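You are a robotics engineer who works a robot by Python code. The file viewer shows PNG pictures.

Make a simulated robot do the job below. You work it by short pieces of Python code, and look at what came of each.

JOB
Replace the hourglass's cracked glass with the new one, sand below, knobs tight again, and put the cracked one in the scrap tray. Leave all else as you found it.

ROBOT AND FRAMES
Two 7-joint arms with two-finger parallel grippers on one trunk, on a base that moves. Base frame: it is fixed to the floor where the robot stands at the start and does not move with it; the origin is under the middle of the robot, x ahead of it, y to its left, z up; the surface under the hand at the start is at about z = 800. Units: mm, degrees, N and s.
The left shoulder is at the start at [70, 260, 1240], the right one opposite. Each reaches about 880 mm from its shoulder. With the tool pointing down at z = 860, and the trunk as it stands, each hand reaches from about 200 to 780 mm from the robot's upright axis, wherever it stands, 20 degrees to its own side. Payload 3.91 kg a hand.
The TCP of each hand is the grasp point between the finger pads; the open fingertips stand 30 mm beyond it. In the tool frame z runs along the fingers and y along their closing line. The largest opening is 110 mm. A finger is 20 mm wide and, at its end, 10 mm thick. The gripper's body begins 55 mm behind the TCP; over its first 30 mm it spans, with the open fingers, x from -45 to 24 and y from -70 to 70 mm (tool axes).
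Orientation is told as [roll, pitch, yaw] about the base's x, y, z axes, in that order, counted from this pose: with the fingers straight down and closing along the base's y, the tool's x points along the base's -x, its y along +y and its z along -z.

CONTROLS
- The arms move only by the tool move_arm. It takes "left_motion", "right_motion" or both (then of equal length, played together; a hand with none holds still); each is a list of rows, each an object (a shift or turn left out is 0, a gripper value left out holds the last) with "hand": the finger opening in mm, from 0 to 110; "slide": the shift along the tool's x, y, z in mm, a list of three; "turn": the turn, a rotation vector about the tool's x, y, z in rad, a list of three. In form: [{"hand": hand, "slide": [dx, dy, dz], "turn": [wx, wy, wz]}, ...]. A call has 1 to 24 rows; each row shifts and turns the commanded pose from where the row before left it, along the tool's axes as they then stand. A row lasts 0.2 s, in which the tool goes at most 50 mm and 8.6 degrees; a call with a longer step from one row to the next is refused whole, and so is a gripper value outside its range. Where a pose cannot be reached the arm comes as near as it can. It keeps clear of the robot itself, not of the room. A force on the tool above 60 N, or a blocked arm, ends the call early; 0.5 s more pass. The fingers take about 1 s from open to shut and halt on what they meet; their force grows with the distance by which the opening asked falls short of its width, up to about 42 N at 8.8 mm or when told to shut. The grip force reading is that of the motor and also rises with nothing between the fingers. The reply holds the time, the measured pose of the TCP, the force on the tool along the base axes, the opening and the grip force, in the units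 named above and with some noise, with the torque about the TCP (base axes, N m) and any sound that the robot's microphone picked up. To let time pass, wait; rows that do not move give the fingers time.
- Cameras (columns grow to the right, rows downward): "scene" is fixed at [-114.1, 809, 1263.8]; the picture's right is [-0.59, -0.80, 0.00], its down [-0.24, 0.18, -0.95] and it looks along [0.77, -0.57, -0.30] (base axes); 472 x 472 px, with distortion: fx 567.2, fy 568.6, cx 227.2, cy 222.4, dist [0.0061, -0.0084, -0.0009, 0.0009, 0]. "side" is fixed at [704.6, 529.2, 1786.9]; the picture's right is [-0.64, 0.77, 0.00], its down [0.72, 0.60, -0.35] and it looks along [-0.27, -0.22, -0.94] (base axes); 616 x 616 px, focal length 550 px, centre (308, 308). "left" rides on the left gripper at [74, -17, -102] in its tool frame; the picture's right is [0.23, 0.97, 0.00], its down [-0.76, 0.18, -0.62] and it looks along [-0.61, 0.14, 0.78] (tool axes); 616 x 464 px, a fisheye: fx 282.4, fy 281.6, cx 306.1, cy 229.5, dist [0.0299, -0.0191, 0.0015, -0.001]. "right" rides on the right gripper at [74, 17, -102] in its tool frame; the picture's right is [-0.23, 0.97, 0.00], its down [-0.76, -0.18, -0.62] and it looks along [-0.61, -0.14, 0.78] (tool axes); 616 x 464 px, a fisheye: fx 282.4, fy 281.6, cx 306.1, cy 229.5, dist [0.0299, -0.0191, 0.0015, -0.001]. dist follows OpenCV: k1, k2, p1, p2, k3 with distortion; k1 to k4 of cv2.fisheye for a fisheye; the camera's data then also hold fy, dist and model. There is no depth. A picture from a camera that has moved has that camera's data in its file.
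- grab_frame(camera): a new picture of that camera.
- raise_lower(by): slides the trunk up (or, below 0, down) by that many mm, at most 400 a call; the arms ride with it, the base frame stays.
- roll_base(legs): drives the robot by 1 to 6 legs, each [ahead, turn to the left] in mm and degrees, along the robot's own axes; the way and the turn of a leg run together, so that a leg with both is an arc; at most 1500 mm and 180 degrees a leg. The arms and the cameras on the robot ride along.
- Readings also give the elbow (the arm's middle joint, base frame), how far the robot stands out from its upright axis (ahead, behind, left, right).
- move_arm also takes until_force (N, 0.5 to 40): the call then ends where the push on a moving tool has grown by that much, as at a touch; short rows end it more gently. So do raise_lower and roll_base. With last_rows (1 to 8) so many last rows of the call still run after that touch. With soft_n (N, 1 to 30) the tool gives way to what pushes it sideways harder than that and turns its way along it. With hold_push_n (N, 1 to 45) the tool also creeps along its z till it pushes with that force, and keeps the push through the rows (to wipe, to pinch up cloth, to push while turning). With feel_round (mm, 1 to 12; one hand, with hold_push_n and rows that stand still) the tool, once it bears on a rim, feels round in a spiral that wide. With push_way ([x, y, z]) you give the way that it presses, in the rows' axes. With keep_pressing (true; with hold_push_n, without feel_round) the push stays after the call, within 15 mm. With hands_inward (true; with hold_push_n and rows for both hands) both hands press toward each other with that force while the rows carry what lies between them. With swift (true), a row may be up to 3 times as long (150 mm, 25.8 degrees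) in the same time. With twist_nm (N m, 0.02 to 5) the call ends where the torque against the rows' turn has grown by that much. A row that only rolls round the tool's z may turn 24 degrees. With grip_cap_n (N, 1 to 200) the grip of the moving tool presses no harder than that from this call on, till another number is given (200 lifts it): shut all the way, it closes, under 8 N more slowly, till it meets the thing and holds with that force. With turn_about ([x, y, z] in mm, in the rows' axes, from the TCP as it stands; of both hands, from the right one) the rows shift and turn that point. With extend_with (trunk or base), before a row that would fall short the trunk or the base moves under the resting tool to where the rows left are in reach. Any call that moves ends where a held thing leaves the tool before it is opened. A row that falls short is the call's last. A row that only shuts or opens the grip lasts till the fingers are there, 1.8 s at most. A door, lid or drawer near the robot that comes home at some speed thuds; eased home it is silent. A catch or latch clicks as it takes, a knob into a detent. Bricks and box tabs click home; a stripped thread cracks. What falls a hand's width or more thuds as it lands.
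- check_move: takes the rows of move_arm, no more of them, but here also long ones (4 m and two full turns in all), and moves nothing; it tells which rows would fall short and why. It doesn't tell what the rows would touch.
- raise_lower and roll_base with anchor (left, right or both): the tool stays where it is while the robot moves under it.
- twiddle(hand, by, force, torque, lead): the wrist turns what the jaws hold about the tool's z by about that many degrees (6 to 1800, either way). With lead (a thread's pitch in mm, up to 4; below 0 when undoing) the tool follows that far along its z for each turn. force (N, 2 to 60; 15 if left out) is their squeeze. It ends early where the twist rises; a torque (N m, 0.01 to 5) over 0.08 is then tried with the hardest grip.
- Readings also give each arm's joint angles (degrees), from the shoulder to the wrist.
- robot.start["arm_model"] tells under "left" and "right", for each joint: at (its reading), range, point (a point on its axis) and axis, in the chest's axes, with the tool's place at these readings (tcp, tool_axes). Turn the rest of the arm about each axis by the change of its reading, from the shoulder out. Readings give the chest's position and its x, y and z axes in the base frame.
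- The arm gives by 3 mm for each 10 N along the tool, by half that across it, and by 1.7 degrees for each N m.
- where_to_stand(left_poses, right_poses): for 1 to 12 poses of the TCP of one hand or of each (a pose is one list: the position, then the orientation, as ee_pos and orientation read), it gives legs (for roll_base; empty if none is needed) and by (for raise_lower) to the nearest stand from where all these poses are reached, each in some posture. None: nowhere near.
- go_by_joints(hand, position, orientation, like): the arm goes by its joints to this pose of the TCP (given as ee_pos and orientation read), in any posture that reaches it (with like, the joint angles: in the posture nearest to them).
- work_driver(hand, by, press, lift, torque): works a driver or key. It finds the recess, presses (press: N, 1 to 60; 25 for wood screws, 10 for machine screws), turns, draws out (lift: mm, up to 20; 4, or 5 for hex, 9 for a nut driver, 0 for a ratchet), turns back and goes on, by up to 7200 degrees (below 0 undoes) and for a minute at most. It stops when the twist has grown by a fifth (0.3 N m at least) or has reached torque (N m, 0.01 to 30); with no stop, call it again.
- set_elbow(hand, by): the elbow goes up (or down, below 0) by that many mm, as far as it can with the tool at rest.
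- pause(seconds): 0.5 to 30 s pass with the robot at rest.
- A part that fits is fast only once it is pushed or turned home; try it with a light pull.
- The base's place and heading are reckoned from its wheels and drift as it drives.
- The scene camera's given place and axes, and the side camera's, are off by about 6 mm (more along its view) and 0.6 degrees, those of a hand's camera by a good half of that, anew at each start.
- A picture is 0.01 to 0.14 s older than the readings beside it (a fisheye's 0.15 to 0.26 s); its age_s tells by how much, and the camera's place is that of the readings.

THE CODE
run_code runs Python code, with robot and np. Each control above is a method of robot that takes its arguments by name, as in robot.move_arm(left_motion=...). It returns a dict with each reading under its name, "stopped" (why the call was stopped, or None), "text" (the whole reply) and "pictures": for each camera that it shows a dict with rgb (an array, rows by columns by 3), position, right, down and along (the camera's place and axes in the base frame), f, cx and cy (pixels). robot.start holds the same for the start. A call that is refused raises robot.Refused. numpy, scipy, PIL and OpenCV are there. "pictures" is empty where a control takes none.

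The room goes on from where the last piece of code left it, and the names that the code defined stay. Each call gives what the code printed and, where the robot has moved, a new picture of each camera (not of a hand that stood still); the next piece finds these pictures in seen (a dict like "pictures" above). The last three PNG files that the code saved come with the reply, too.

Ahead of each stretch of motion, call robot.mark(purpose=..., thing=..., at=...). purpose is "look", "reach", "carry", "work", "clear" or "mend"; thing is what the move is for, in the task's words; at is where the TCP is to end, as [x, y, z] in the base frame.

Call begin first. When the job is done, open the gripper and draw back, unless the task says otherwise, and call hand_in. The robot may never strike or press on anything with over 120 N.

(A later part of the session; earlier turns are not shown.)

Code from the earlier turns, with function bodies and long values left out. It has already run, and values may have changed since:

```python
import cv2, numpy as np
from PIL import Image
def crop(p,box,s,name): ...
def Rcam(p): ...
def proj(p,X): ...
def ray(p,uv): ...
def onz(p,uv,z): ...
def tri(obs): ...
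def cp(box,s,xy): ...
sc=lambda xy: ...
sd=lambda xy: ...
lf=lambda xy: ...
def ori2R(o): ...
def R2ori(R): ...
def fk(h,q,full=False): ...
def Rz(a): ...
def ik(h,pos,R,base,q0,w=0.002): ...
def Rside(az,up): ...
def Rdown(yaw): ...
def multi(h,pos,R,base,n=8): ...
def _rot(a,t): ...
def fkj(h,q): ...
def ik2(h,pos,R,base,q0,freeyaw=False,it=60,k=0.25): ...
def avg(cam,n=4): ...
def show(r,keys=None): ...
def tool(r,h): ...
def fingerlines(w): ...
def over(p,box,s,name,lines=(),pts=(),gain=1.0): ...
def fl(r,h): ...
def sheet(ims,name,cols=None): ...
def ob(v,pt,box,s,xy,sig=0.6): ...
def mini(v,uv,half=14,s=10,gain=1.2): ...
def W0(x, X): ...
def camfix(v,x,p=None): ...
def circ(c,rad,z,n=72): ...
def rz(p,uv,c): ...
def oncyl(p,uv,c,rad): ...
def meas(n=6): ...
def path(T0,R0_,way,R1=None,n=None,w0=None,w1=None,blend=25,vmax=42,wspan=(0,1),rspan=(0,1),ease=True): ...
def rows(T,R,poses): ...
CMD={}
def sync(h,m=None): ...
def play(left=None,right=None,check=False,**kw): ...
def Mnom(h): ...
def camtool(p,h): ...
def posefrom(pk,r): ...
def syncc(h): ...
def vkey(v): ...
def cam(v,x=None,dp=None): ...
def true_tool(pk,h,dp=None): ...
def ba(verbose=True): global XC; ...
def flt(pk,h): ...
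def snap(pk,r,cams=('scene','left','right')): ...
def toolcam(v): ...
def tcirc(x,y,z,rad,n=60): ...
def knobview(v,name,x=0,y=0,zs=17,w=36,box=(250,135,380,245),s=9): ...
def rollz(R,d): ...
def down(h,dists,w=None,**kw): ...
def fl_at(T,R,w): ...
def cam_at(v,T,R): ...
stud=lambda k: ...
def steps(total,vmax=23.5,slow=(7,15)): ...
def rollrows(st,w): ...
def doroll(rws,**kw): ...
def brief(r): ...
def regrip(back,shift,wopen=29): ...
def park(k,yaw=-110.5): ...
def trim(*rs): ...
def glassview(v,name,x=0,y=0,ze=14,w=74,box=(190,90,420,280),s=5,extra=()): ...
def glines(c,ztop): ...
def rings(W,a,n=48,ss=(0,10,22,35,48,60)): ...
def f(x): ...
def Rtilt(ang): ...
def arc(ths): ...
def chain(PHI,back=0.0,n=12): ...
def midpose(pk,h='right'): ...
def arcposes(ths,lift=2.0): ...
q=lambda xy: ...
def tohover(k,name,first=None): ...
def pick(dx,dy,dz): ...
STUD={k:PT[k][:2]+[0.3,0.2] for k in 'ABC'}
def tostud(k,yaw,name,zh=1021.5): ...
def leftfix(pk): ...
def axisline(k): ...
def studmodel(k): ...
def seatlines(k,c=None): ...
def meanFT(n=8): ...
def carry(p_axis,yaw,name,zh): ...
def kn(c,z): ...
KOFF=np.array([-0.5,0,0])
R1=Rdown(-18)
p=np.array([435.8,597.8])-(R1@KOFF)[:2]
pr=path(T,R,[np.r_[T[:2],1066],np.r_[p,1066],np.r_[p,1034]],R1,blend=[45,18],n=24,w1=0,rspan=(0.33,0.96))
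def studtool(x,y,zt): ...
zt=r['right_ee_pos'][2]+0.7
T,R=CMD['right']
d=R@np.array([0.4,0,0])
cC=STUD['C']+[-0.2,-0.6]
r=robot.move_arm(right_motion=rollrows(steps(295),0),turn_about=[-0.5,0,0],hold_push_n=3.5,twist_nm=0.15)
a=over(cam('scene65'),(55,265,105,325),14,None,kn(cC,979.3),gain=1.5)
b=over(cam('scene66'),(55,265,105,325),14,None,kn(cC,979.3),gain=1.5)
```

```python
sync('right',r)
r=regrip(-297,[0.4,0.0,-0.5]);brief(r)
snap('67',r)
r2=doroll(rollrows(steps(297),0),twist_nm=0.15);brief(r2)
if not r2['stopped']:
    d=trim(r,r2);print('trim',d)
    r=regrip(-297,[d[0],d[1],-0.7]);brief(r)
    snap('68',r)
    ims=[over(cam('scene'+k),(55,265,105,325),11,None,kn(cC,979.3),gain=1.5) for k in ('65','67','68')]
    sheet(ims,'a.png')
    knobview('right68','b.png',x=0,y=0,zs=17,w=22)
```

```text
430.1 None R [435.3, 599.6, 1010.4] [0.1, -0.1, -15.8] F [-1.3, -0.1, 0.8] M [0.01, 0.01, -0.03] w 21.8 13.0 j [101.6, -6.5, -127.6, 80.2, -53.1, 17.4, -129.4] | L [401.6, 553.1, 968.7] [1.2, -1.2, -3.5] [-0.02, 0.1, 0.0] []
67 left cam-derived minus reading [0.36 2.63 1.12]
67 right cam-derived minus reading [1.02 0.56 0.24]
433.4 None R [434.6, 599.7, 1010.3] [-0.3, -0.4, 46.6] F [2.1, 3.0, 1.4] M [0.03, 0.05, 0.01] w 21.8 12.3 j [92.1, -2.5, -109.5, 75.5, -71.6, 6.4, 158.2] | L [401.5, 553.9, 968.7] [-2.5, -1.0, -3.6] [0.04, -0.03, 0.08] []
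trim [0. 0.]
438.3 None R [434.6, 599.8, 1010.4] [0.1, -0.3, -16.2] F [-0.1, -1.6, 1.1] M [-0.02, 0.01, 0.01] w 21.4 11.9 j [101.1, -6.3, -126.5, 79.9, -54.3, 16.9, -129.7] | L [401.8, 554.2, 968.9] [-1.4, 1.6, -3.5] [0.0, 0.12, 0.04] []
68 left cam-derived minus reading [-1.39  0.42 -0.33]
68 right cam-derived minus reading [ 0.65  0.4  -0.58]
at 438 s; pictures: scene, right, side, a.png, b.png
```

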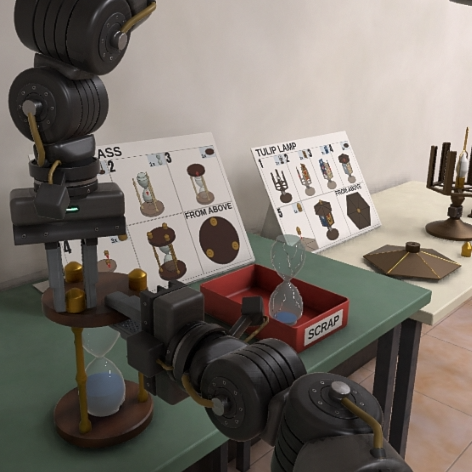

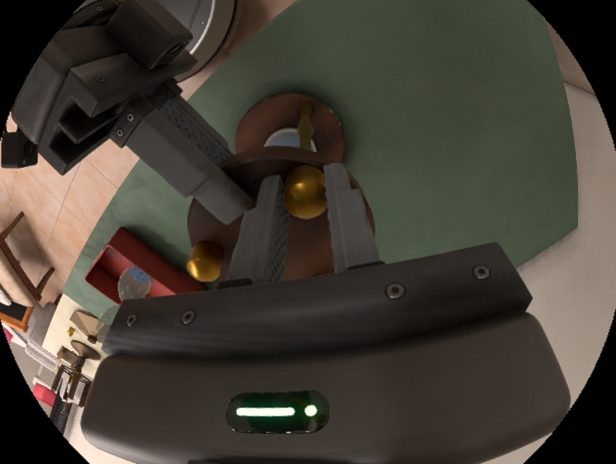

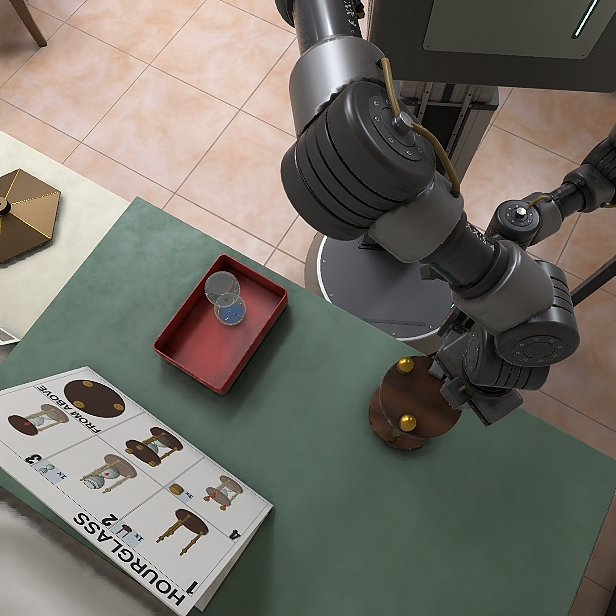

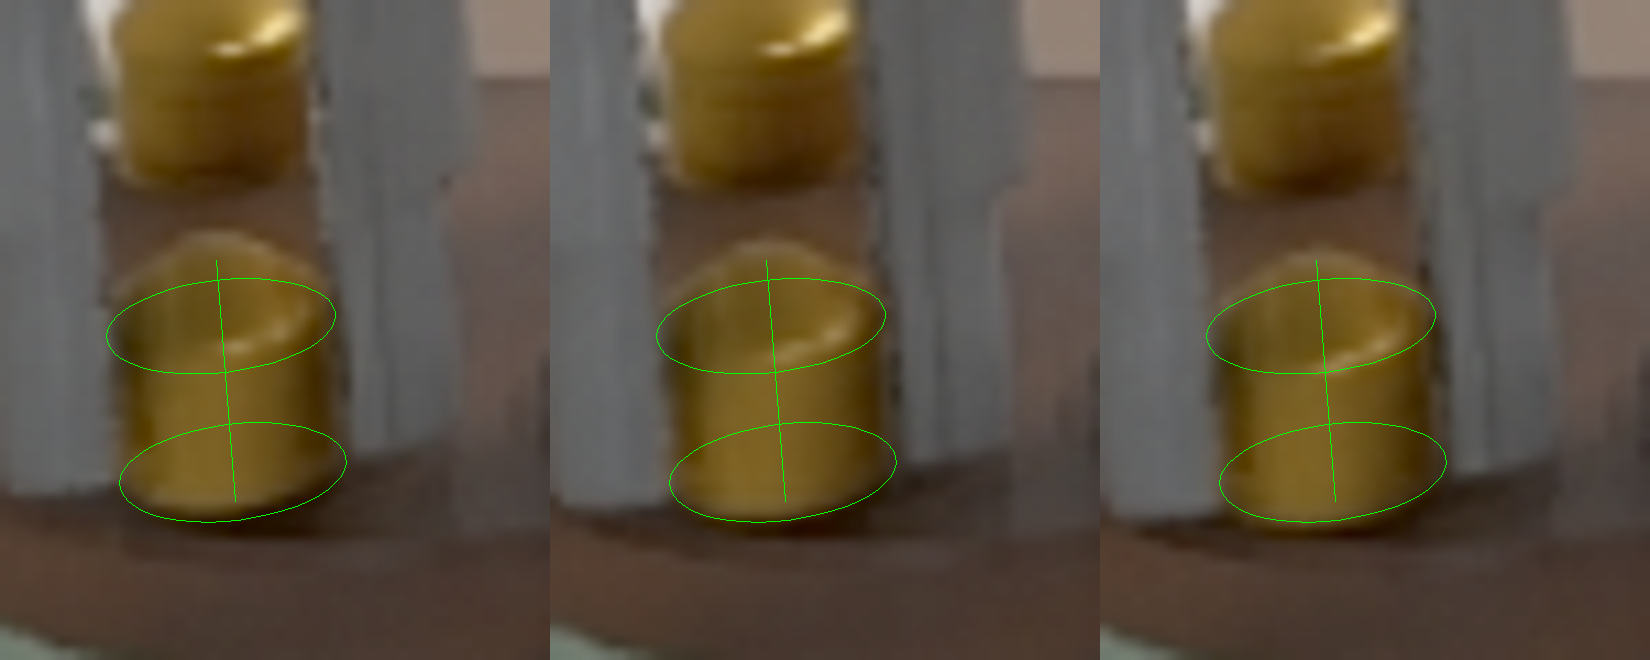

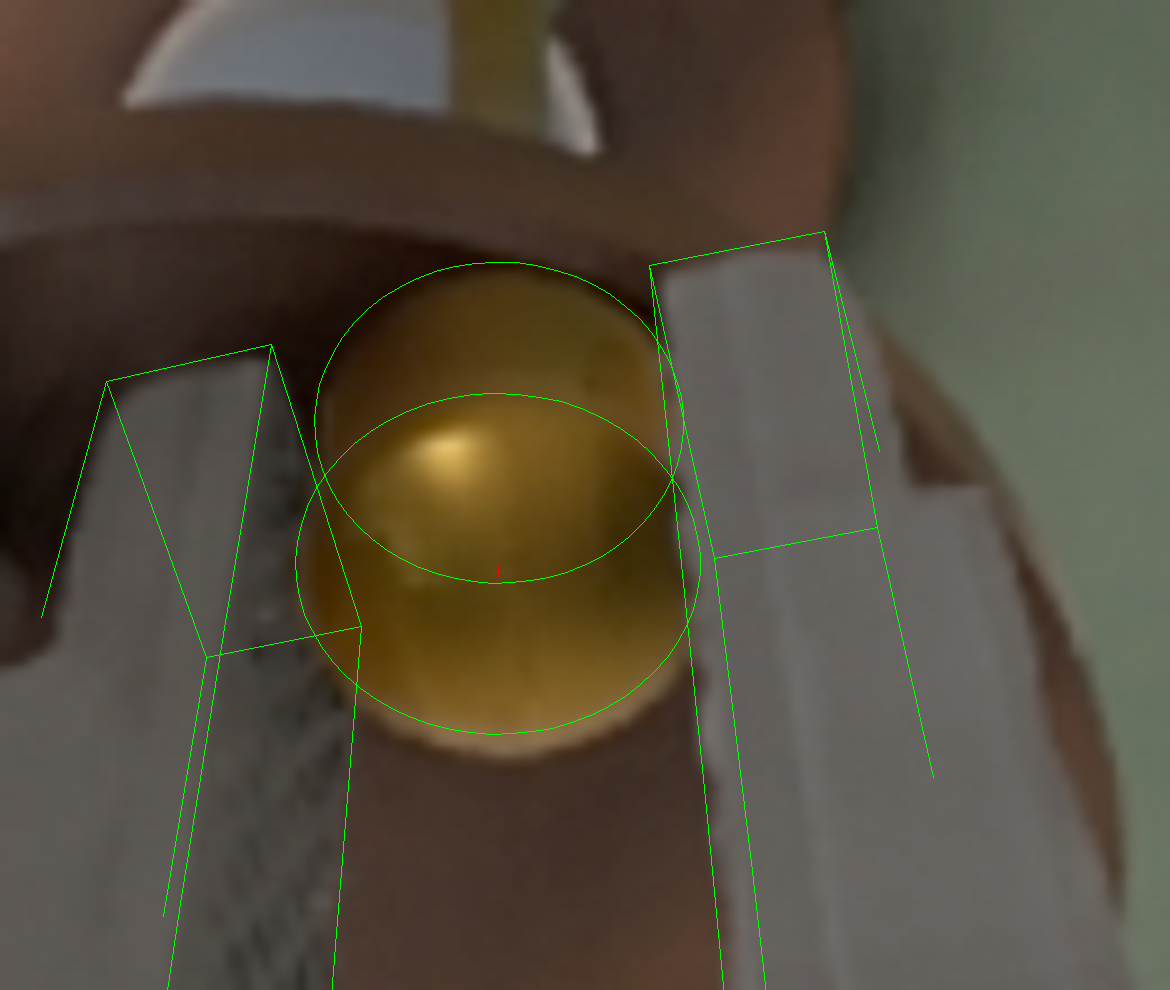

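```python
r2=doroll(rollrows(steps(297),0),twist_nm=0.15);brief(r2)
if not r2['stopped']:
    d=trim(r,r2);print('trim',d)
    rws=[{'hand':29.,'slide':[float(x) for x in CMD['right'][1].T@np.array([d[0],d[1],-0.3])]}]+rollrows(steps(-297),29)+[{'hand':0.}]
    r=doroll(rws,grip_cap_n=32);brief(r)
    snap('69',r)
    st=[7,15]+[23]*6+[16,13,10]+[7]*13
    print(sum(st),len(st))
    r=doroll(rollrows(st,0),twist_nm=0.17);brief(r)
    if r['stopped']:
        sync('right',r)
        if r['right_wrist_torque'][2]<0.12:
            r=doroll(rollrows([3,3,2],0));brief(r)
else: r=r2
snap('70',r)
```

```text
441.8 None R [434.3, 599.3, 1009.9] [-0.3, -0.3, 46.9] F [1.2, 1.7, -0.7] M [0.06, 0.06, 0.02] w 21.3 12.5 j [91.3, -2.1, -107.8, 75.4, -73.0, 5.2, 157.3] | L [401.6, 553.9, 968.8] [-1.4, -0.5, -1.4] [0.04, 0.14, 0.05] []
trim [0. 0.]
446.6 None R [434.9, 599.2, 1010.3] [0.2, -0.2, -16.3] F [1.7, 2.1, -0.1] M [-0.04, 0.0, 0.02] w 21.1 28.9 j [101.9, -6.9, -128.8, 80.5, -51.8, 17.4, -128.3] | L [401.5, 553.9, 968.7] [-2.4, -1.2, -2.9] [0.04, 0.05, 0.11] []
69 left cam-derived minus reading [ 0.32  1.39 -0.37]
69 right cam-derived minus reading [-0.4   0.94 -0.03]
290 24
450.9 stopped in row 16 (right hand): the torque grew by the amount asked; the commanded pose is now the measured one R [433.8, 600.5, 1009.1] [-0.4, 0.3, 120.0] F [-0.5, 0.2, 1.2] M [0.06, -0.01, -0.1] w 21.2 29.2 j [92.7, -3.2, -111.4, 75.3, -70.0, 7.6, 85.3] | L [401.3, 554.4, 968.5] [-1.6, -1.1, -1.4] [0.03, 0.06, 0.27] []
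451.9 None R [434.2, 600.7, 1009.1] [-0.2, 0.4, 112.4] F [1.4, 1.7, 1.9] M [0.01, 0.0, 0.23] w 21.4 29.7 j [93.1, -3.3, -112.3, 75.5, -69.2, 8.2, 93.3] | L [401.4, 553.6, 967.7] [0.0, 1.4, 0.5] [-0.01, 0.03, -0.04] []
70 left cam-derived minus reading [0.38 1.13 0.21]
70 right cam-derived minus reading [-1.09 -0.59 -0.24]
at 452 s; pictures: scene, right, side
```

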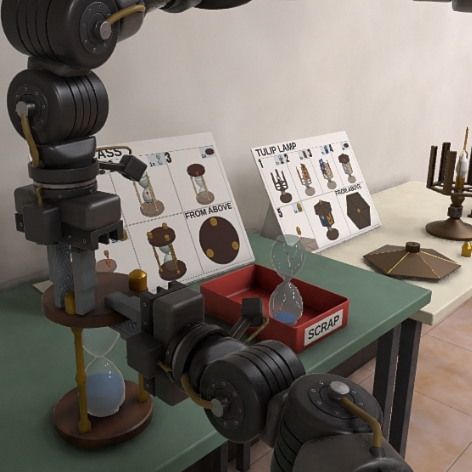

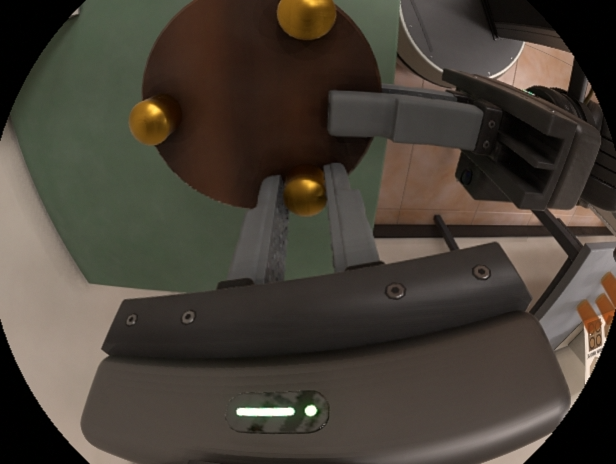

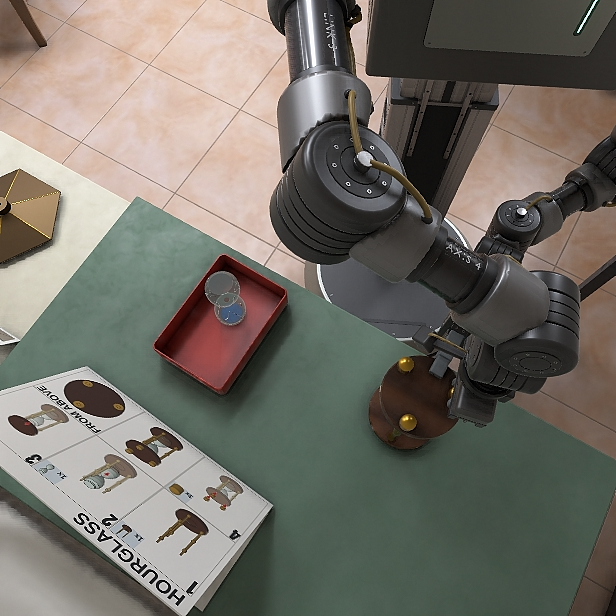

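```python
sync('right',r);sync('left',r)
T,R=CMD['right'];TL,RL_=CMD['left']
n=12
endR=np.array([470.,420.,1100.])
prR=[(T,R,29)]+path(T,R,[np.r_[T[:2],1085],endR],R,n=n,blend=[35],w0=29,w1=50,wspan=(0.3,0.8))
endL=TL-RL_[:,2]*125
prL=[(TL,RL_,27)]+path(TL,RL_,[endL],RL_,n=n,w0=27,w1=50,wspan=(0.4,0.9))
for a,b in zip(prR,prL): print(np.round(a[0]),round(a[2]),np.round(b[0]),round(b[2]))
chk=robot.check_move(left_motion=rows(TL,RL_,prL),right_motion=rows(T,R,prR))['text'];print(chk)
if 'every row is in reach' in chk:
    robot.mark(purpose='clear',thing='hourglass',at=[float(x) for x in endR])
    r=play(left=prL,right=prR);brief(r);print(r['text'])
    snap('71',r)
```

```text
[ 434.  601. 1009.] 29 [401. 554. 968.] 27
[ 434.  601. 1016.] 29 [398. 553. 968.] 27
[ 434.  601. 1030.] 29 [391. 552. 968.] 27
[ 434.  601. 1051.] 29 [381. 550. 968.] 27
[ 436.  593. 1076.] 29 [367. 548. 968.] 27
[ 441.  569. 1088.] 33 [353. 546. 968.] 27
[ 446.  542. 1090.] 37 [340. 544. 968.] 32
[ 451.  515. 1092.] 42 [326. 542. 968.] 37
[ 457.  488. 1094.] 47 [312. 539. 968.] 42
[ 462.  461. 1097.] 50 [299. 537. 968.] 47
[ 466.  440. 1098.] 50 [288. 536. 968.] 50
[ 469.  427. 1099.] 50 [281. 535. 968.] 50
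[ 470.  420. 1100.] 50 [278. 534. 968.] 50
every row is in reach
455.4 None R [466.9, 418.1, 1099.2] [-0.3, 0.2, 112.1] F [0.1, 0.9, -0.4] M [0.02, 0.01, -0.01] w 50.1 0.0 j [106.9, 24.9, -110.9, 118.1, -71.4, 6.9, 105.4] | L [275.9, 534.8, 967.9] [-0.2, 0.5, -0.4] [0.0, -0.03, 0.0] []
time: 455.4
left_ee_pos: [275.9, 534.8, 967.9]
left_orientation: [-89.8, -0.2, 98.9]
left_ft_force: [-0.2, 0.5, -0.4]
left_wrist_torque: [0.0, -0.03, 0.0]
left_width: 49.5
left_gripper_force: 0.1
left_joint angles: [-10.1, 18.8, -59.2, 114.9, 34.1, -3.5, 88.5]
left_elbow: [-199.9, 593.5, 978.7]
right_ee_pos: [466.9, 418.1, 1099.2]
right_orientation: [-0.3, 0.2, 112.1]
right_ft_force: [0.1, 0.9, -0.4]
right_wrist_torque: [0.02, 0.01, -0.01]
right_width: 50.1
right_gripper_force: 0.0
right_joint angles: [106.9, 24.9, -110.9, 118.1, -71.4, 6.9, 105.4]
right_elbow: [561.8, 214.6, 1436.7]
left joints allow a turn about the tool's z of: [270.0, -90.0]
right joints allow a turn about the tool's z of: [60.0, -280.0]
trunk travel left (down, up): [-855.0, 85.0]
robot x, y, heading: [-5.9, 288.4, 36.1]
stands out: [518.0, 284.0, 429.0, 465.0]
chest position: [-6.3, 290.8, 1343.3]
chest axes: [[0.8092, 0.5875, -0.0001], [-0.5875, 0.8092, 0.0001], [0.0001, 0.0, 1.0]]
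71 left cam-derived minus reading [1.86 0.23 1.25]
71 right cam-derived minus reading [-0.69  0.31 -1.25]
at 455 s; pictures: scene, right, left, side
```

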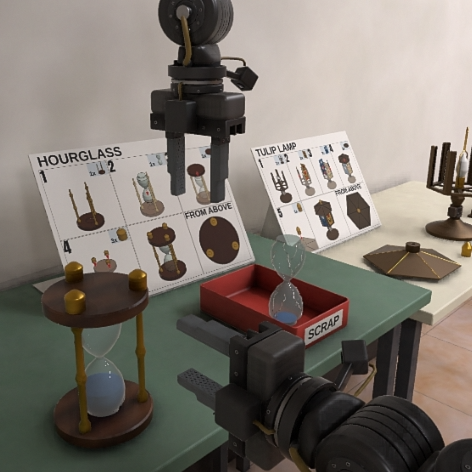

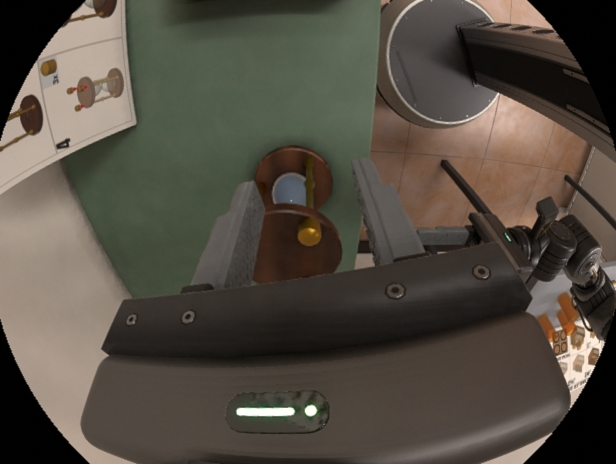

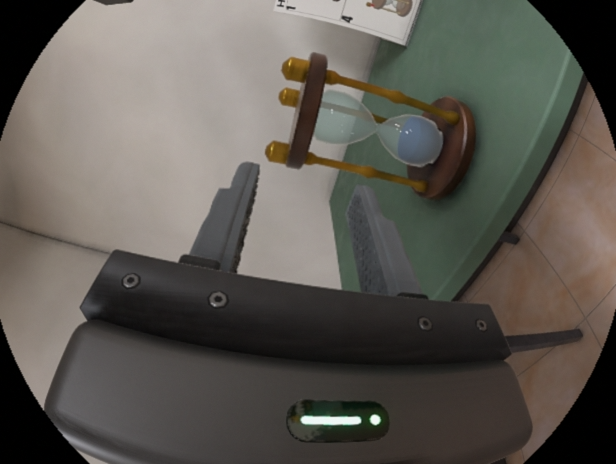

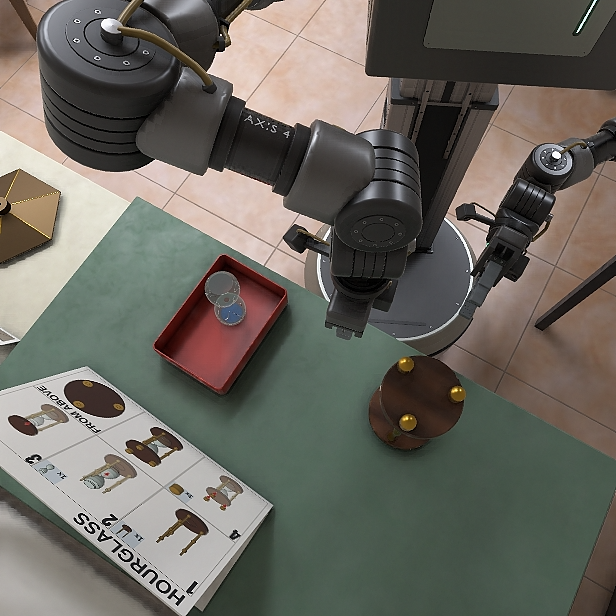

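```python
a=over(cam('left71'),(255,40,485,210),5,None,[],gain=1.4).rotate(-78,expand=False,resample=Image.BICUBIC)
a=Image.fromarray(np.clip(255*(cam('left71')['rgb']/255.)**(1/1.4),0,255).astype(np.uint8)).crop((245,0,495,250)).resize((1000,1000),Image.BICUBIC).rotate(-78,resample=Image.BICUBIC)
a.save('a.png')
s0=robot.start['pictures']['scene']['rgb'];s1=cam('scene71')['rgb']
f=lambda x,b,s:Image.fromarray(np.asarray(x).astype(np.uint8)).crop(b).resize(((b[2]-b[0])*s,(b[3]-b[1])*s),Image.BICUBIC)
sheet([f(s0,(20,120,472,465),2),f(s1,(20,120,472,465),2)],'b.png')
d0=robot.start['pictures']['side']['rgb'];d1=avg('side',3)['rgb']
sheet([f(d0,(0,140,500,616),2),f(d1,(0,140,500,616),2)],'c.png')
```

```text
at 455 s; pictures: a.png, b.png, c.png
```

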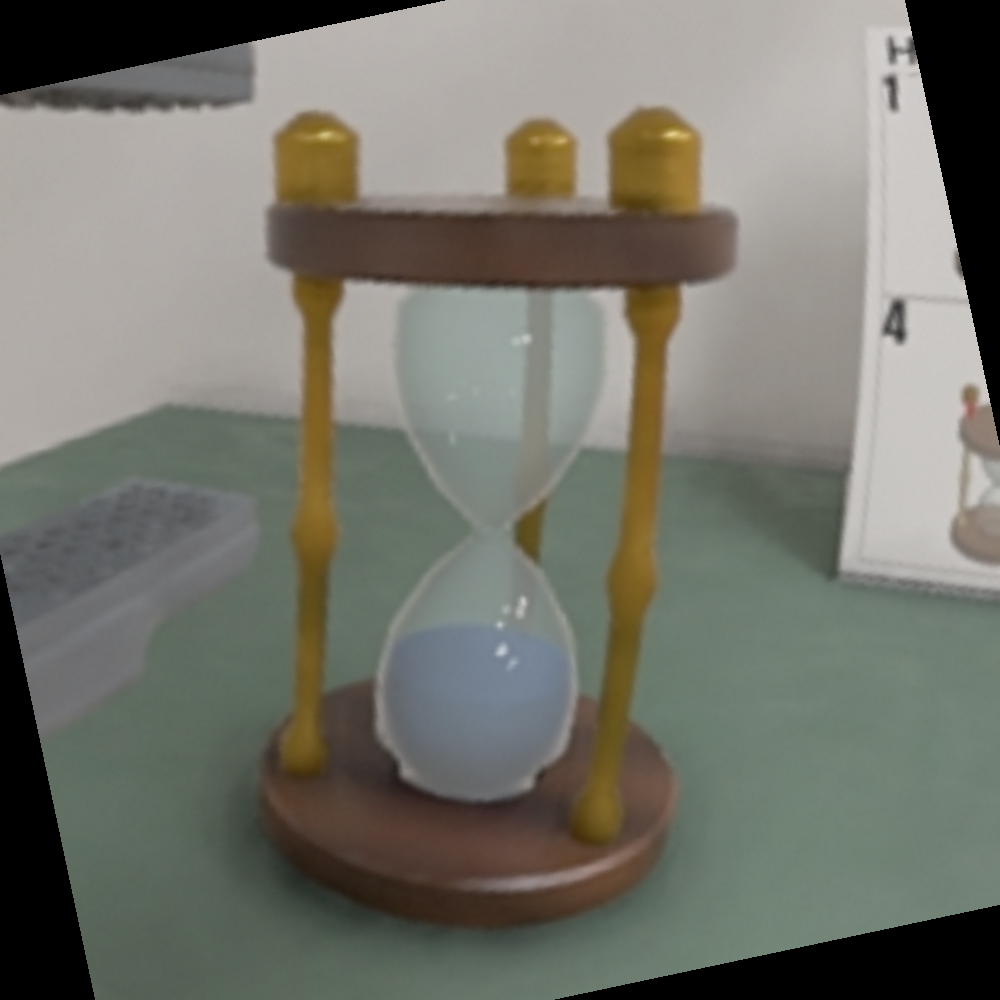

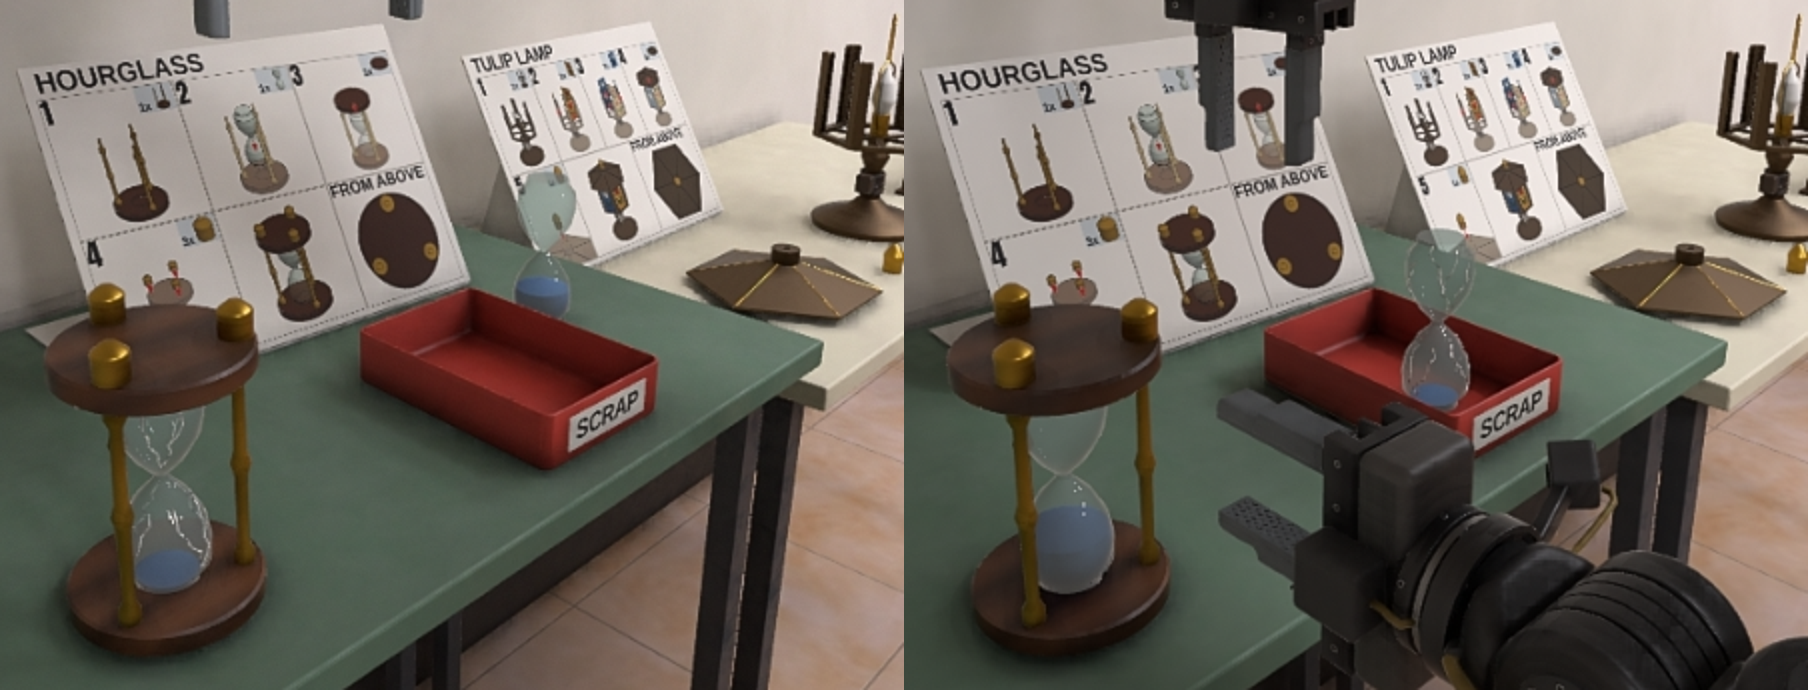

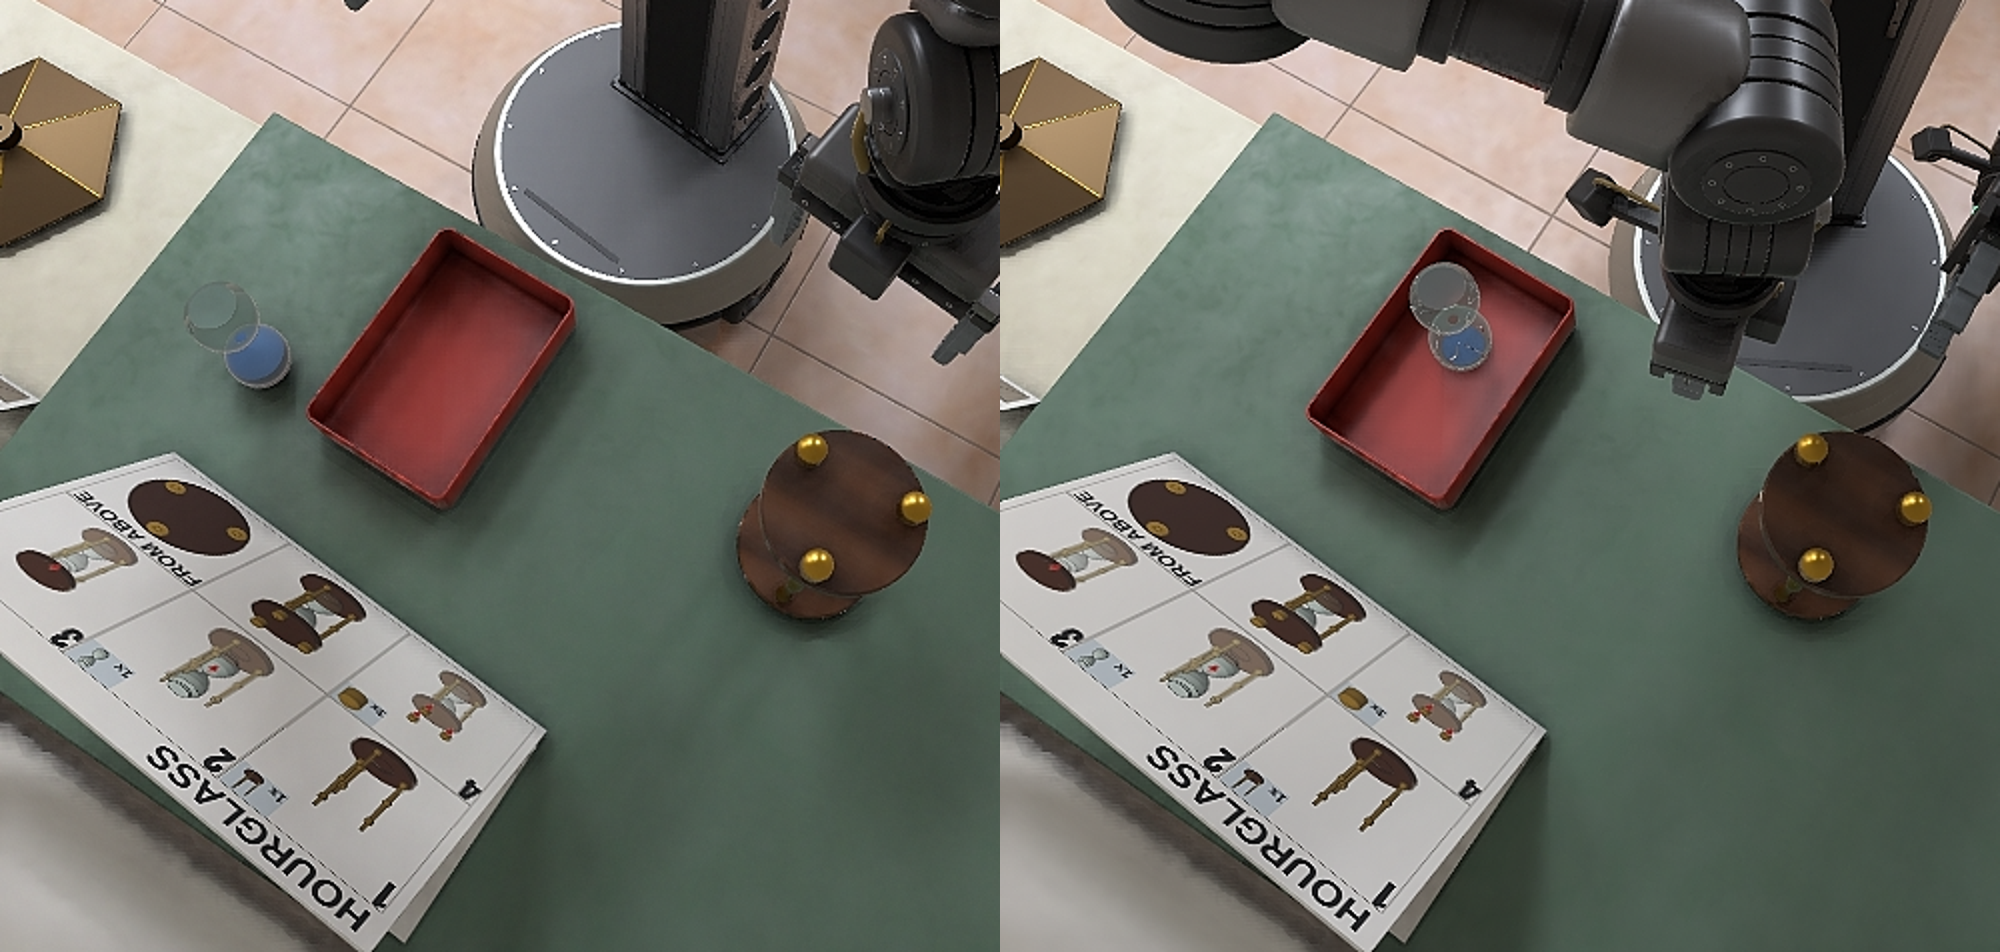

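Request:
hand_in()

```text
Handed in.
```

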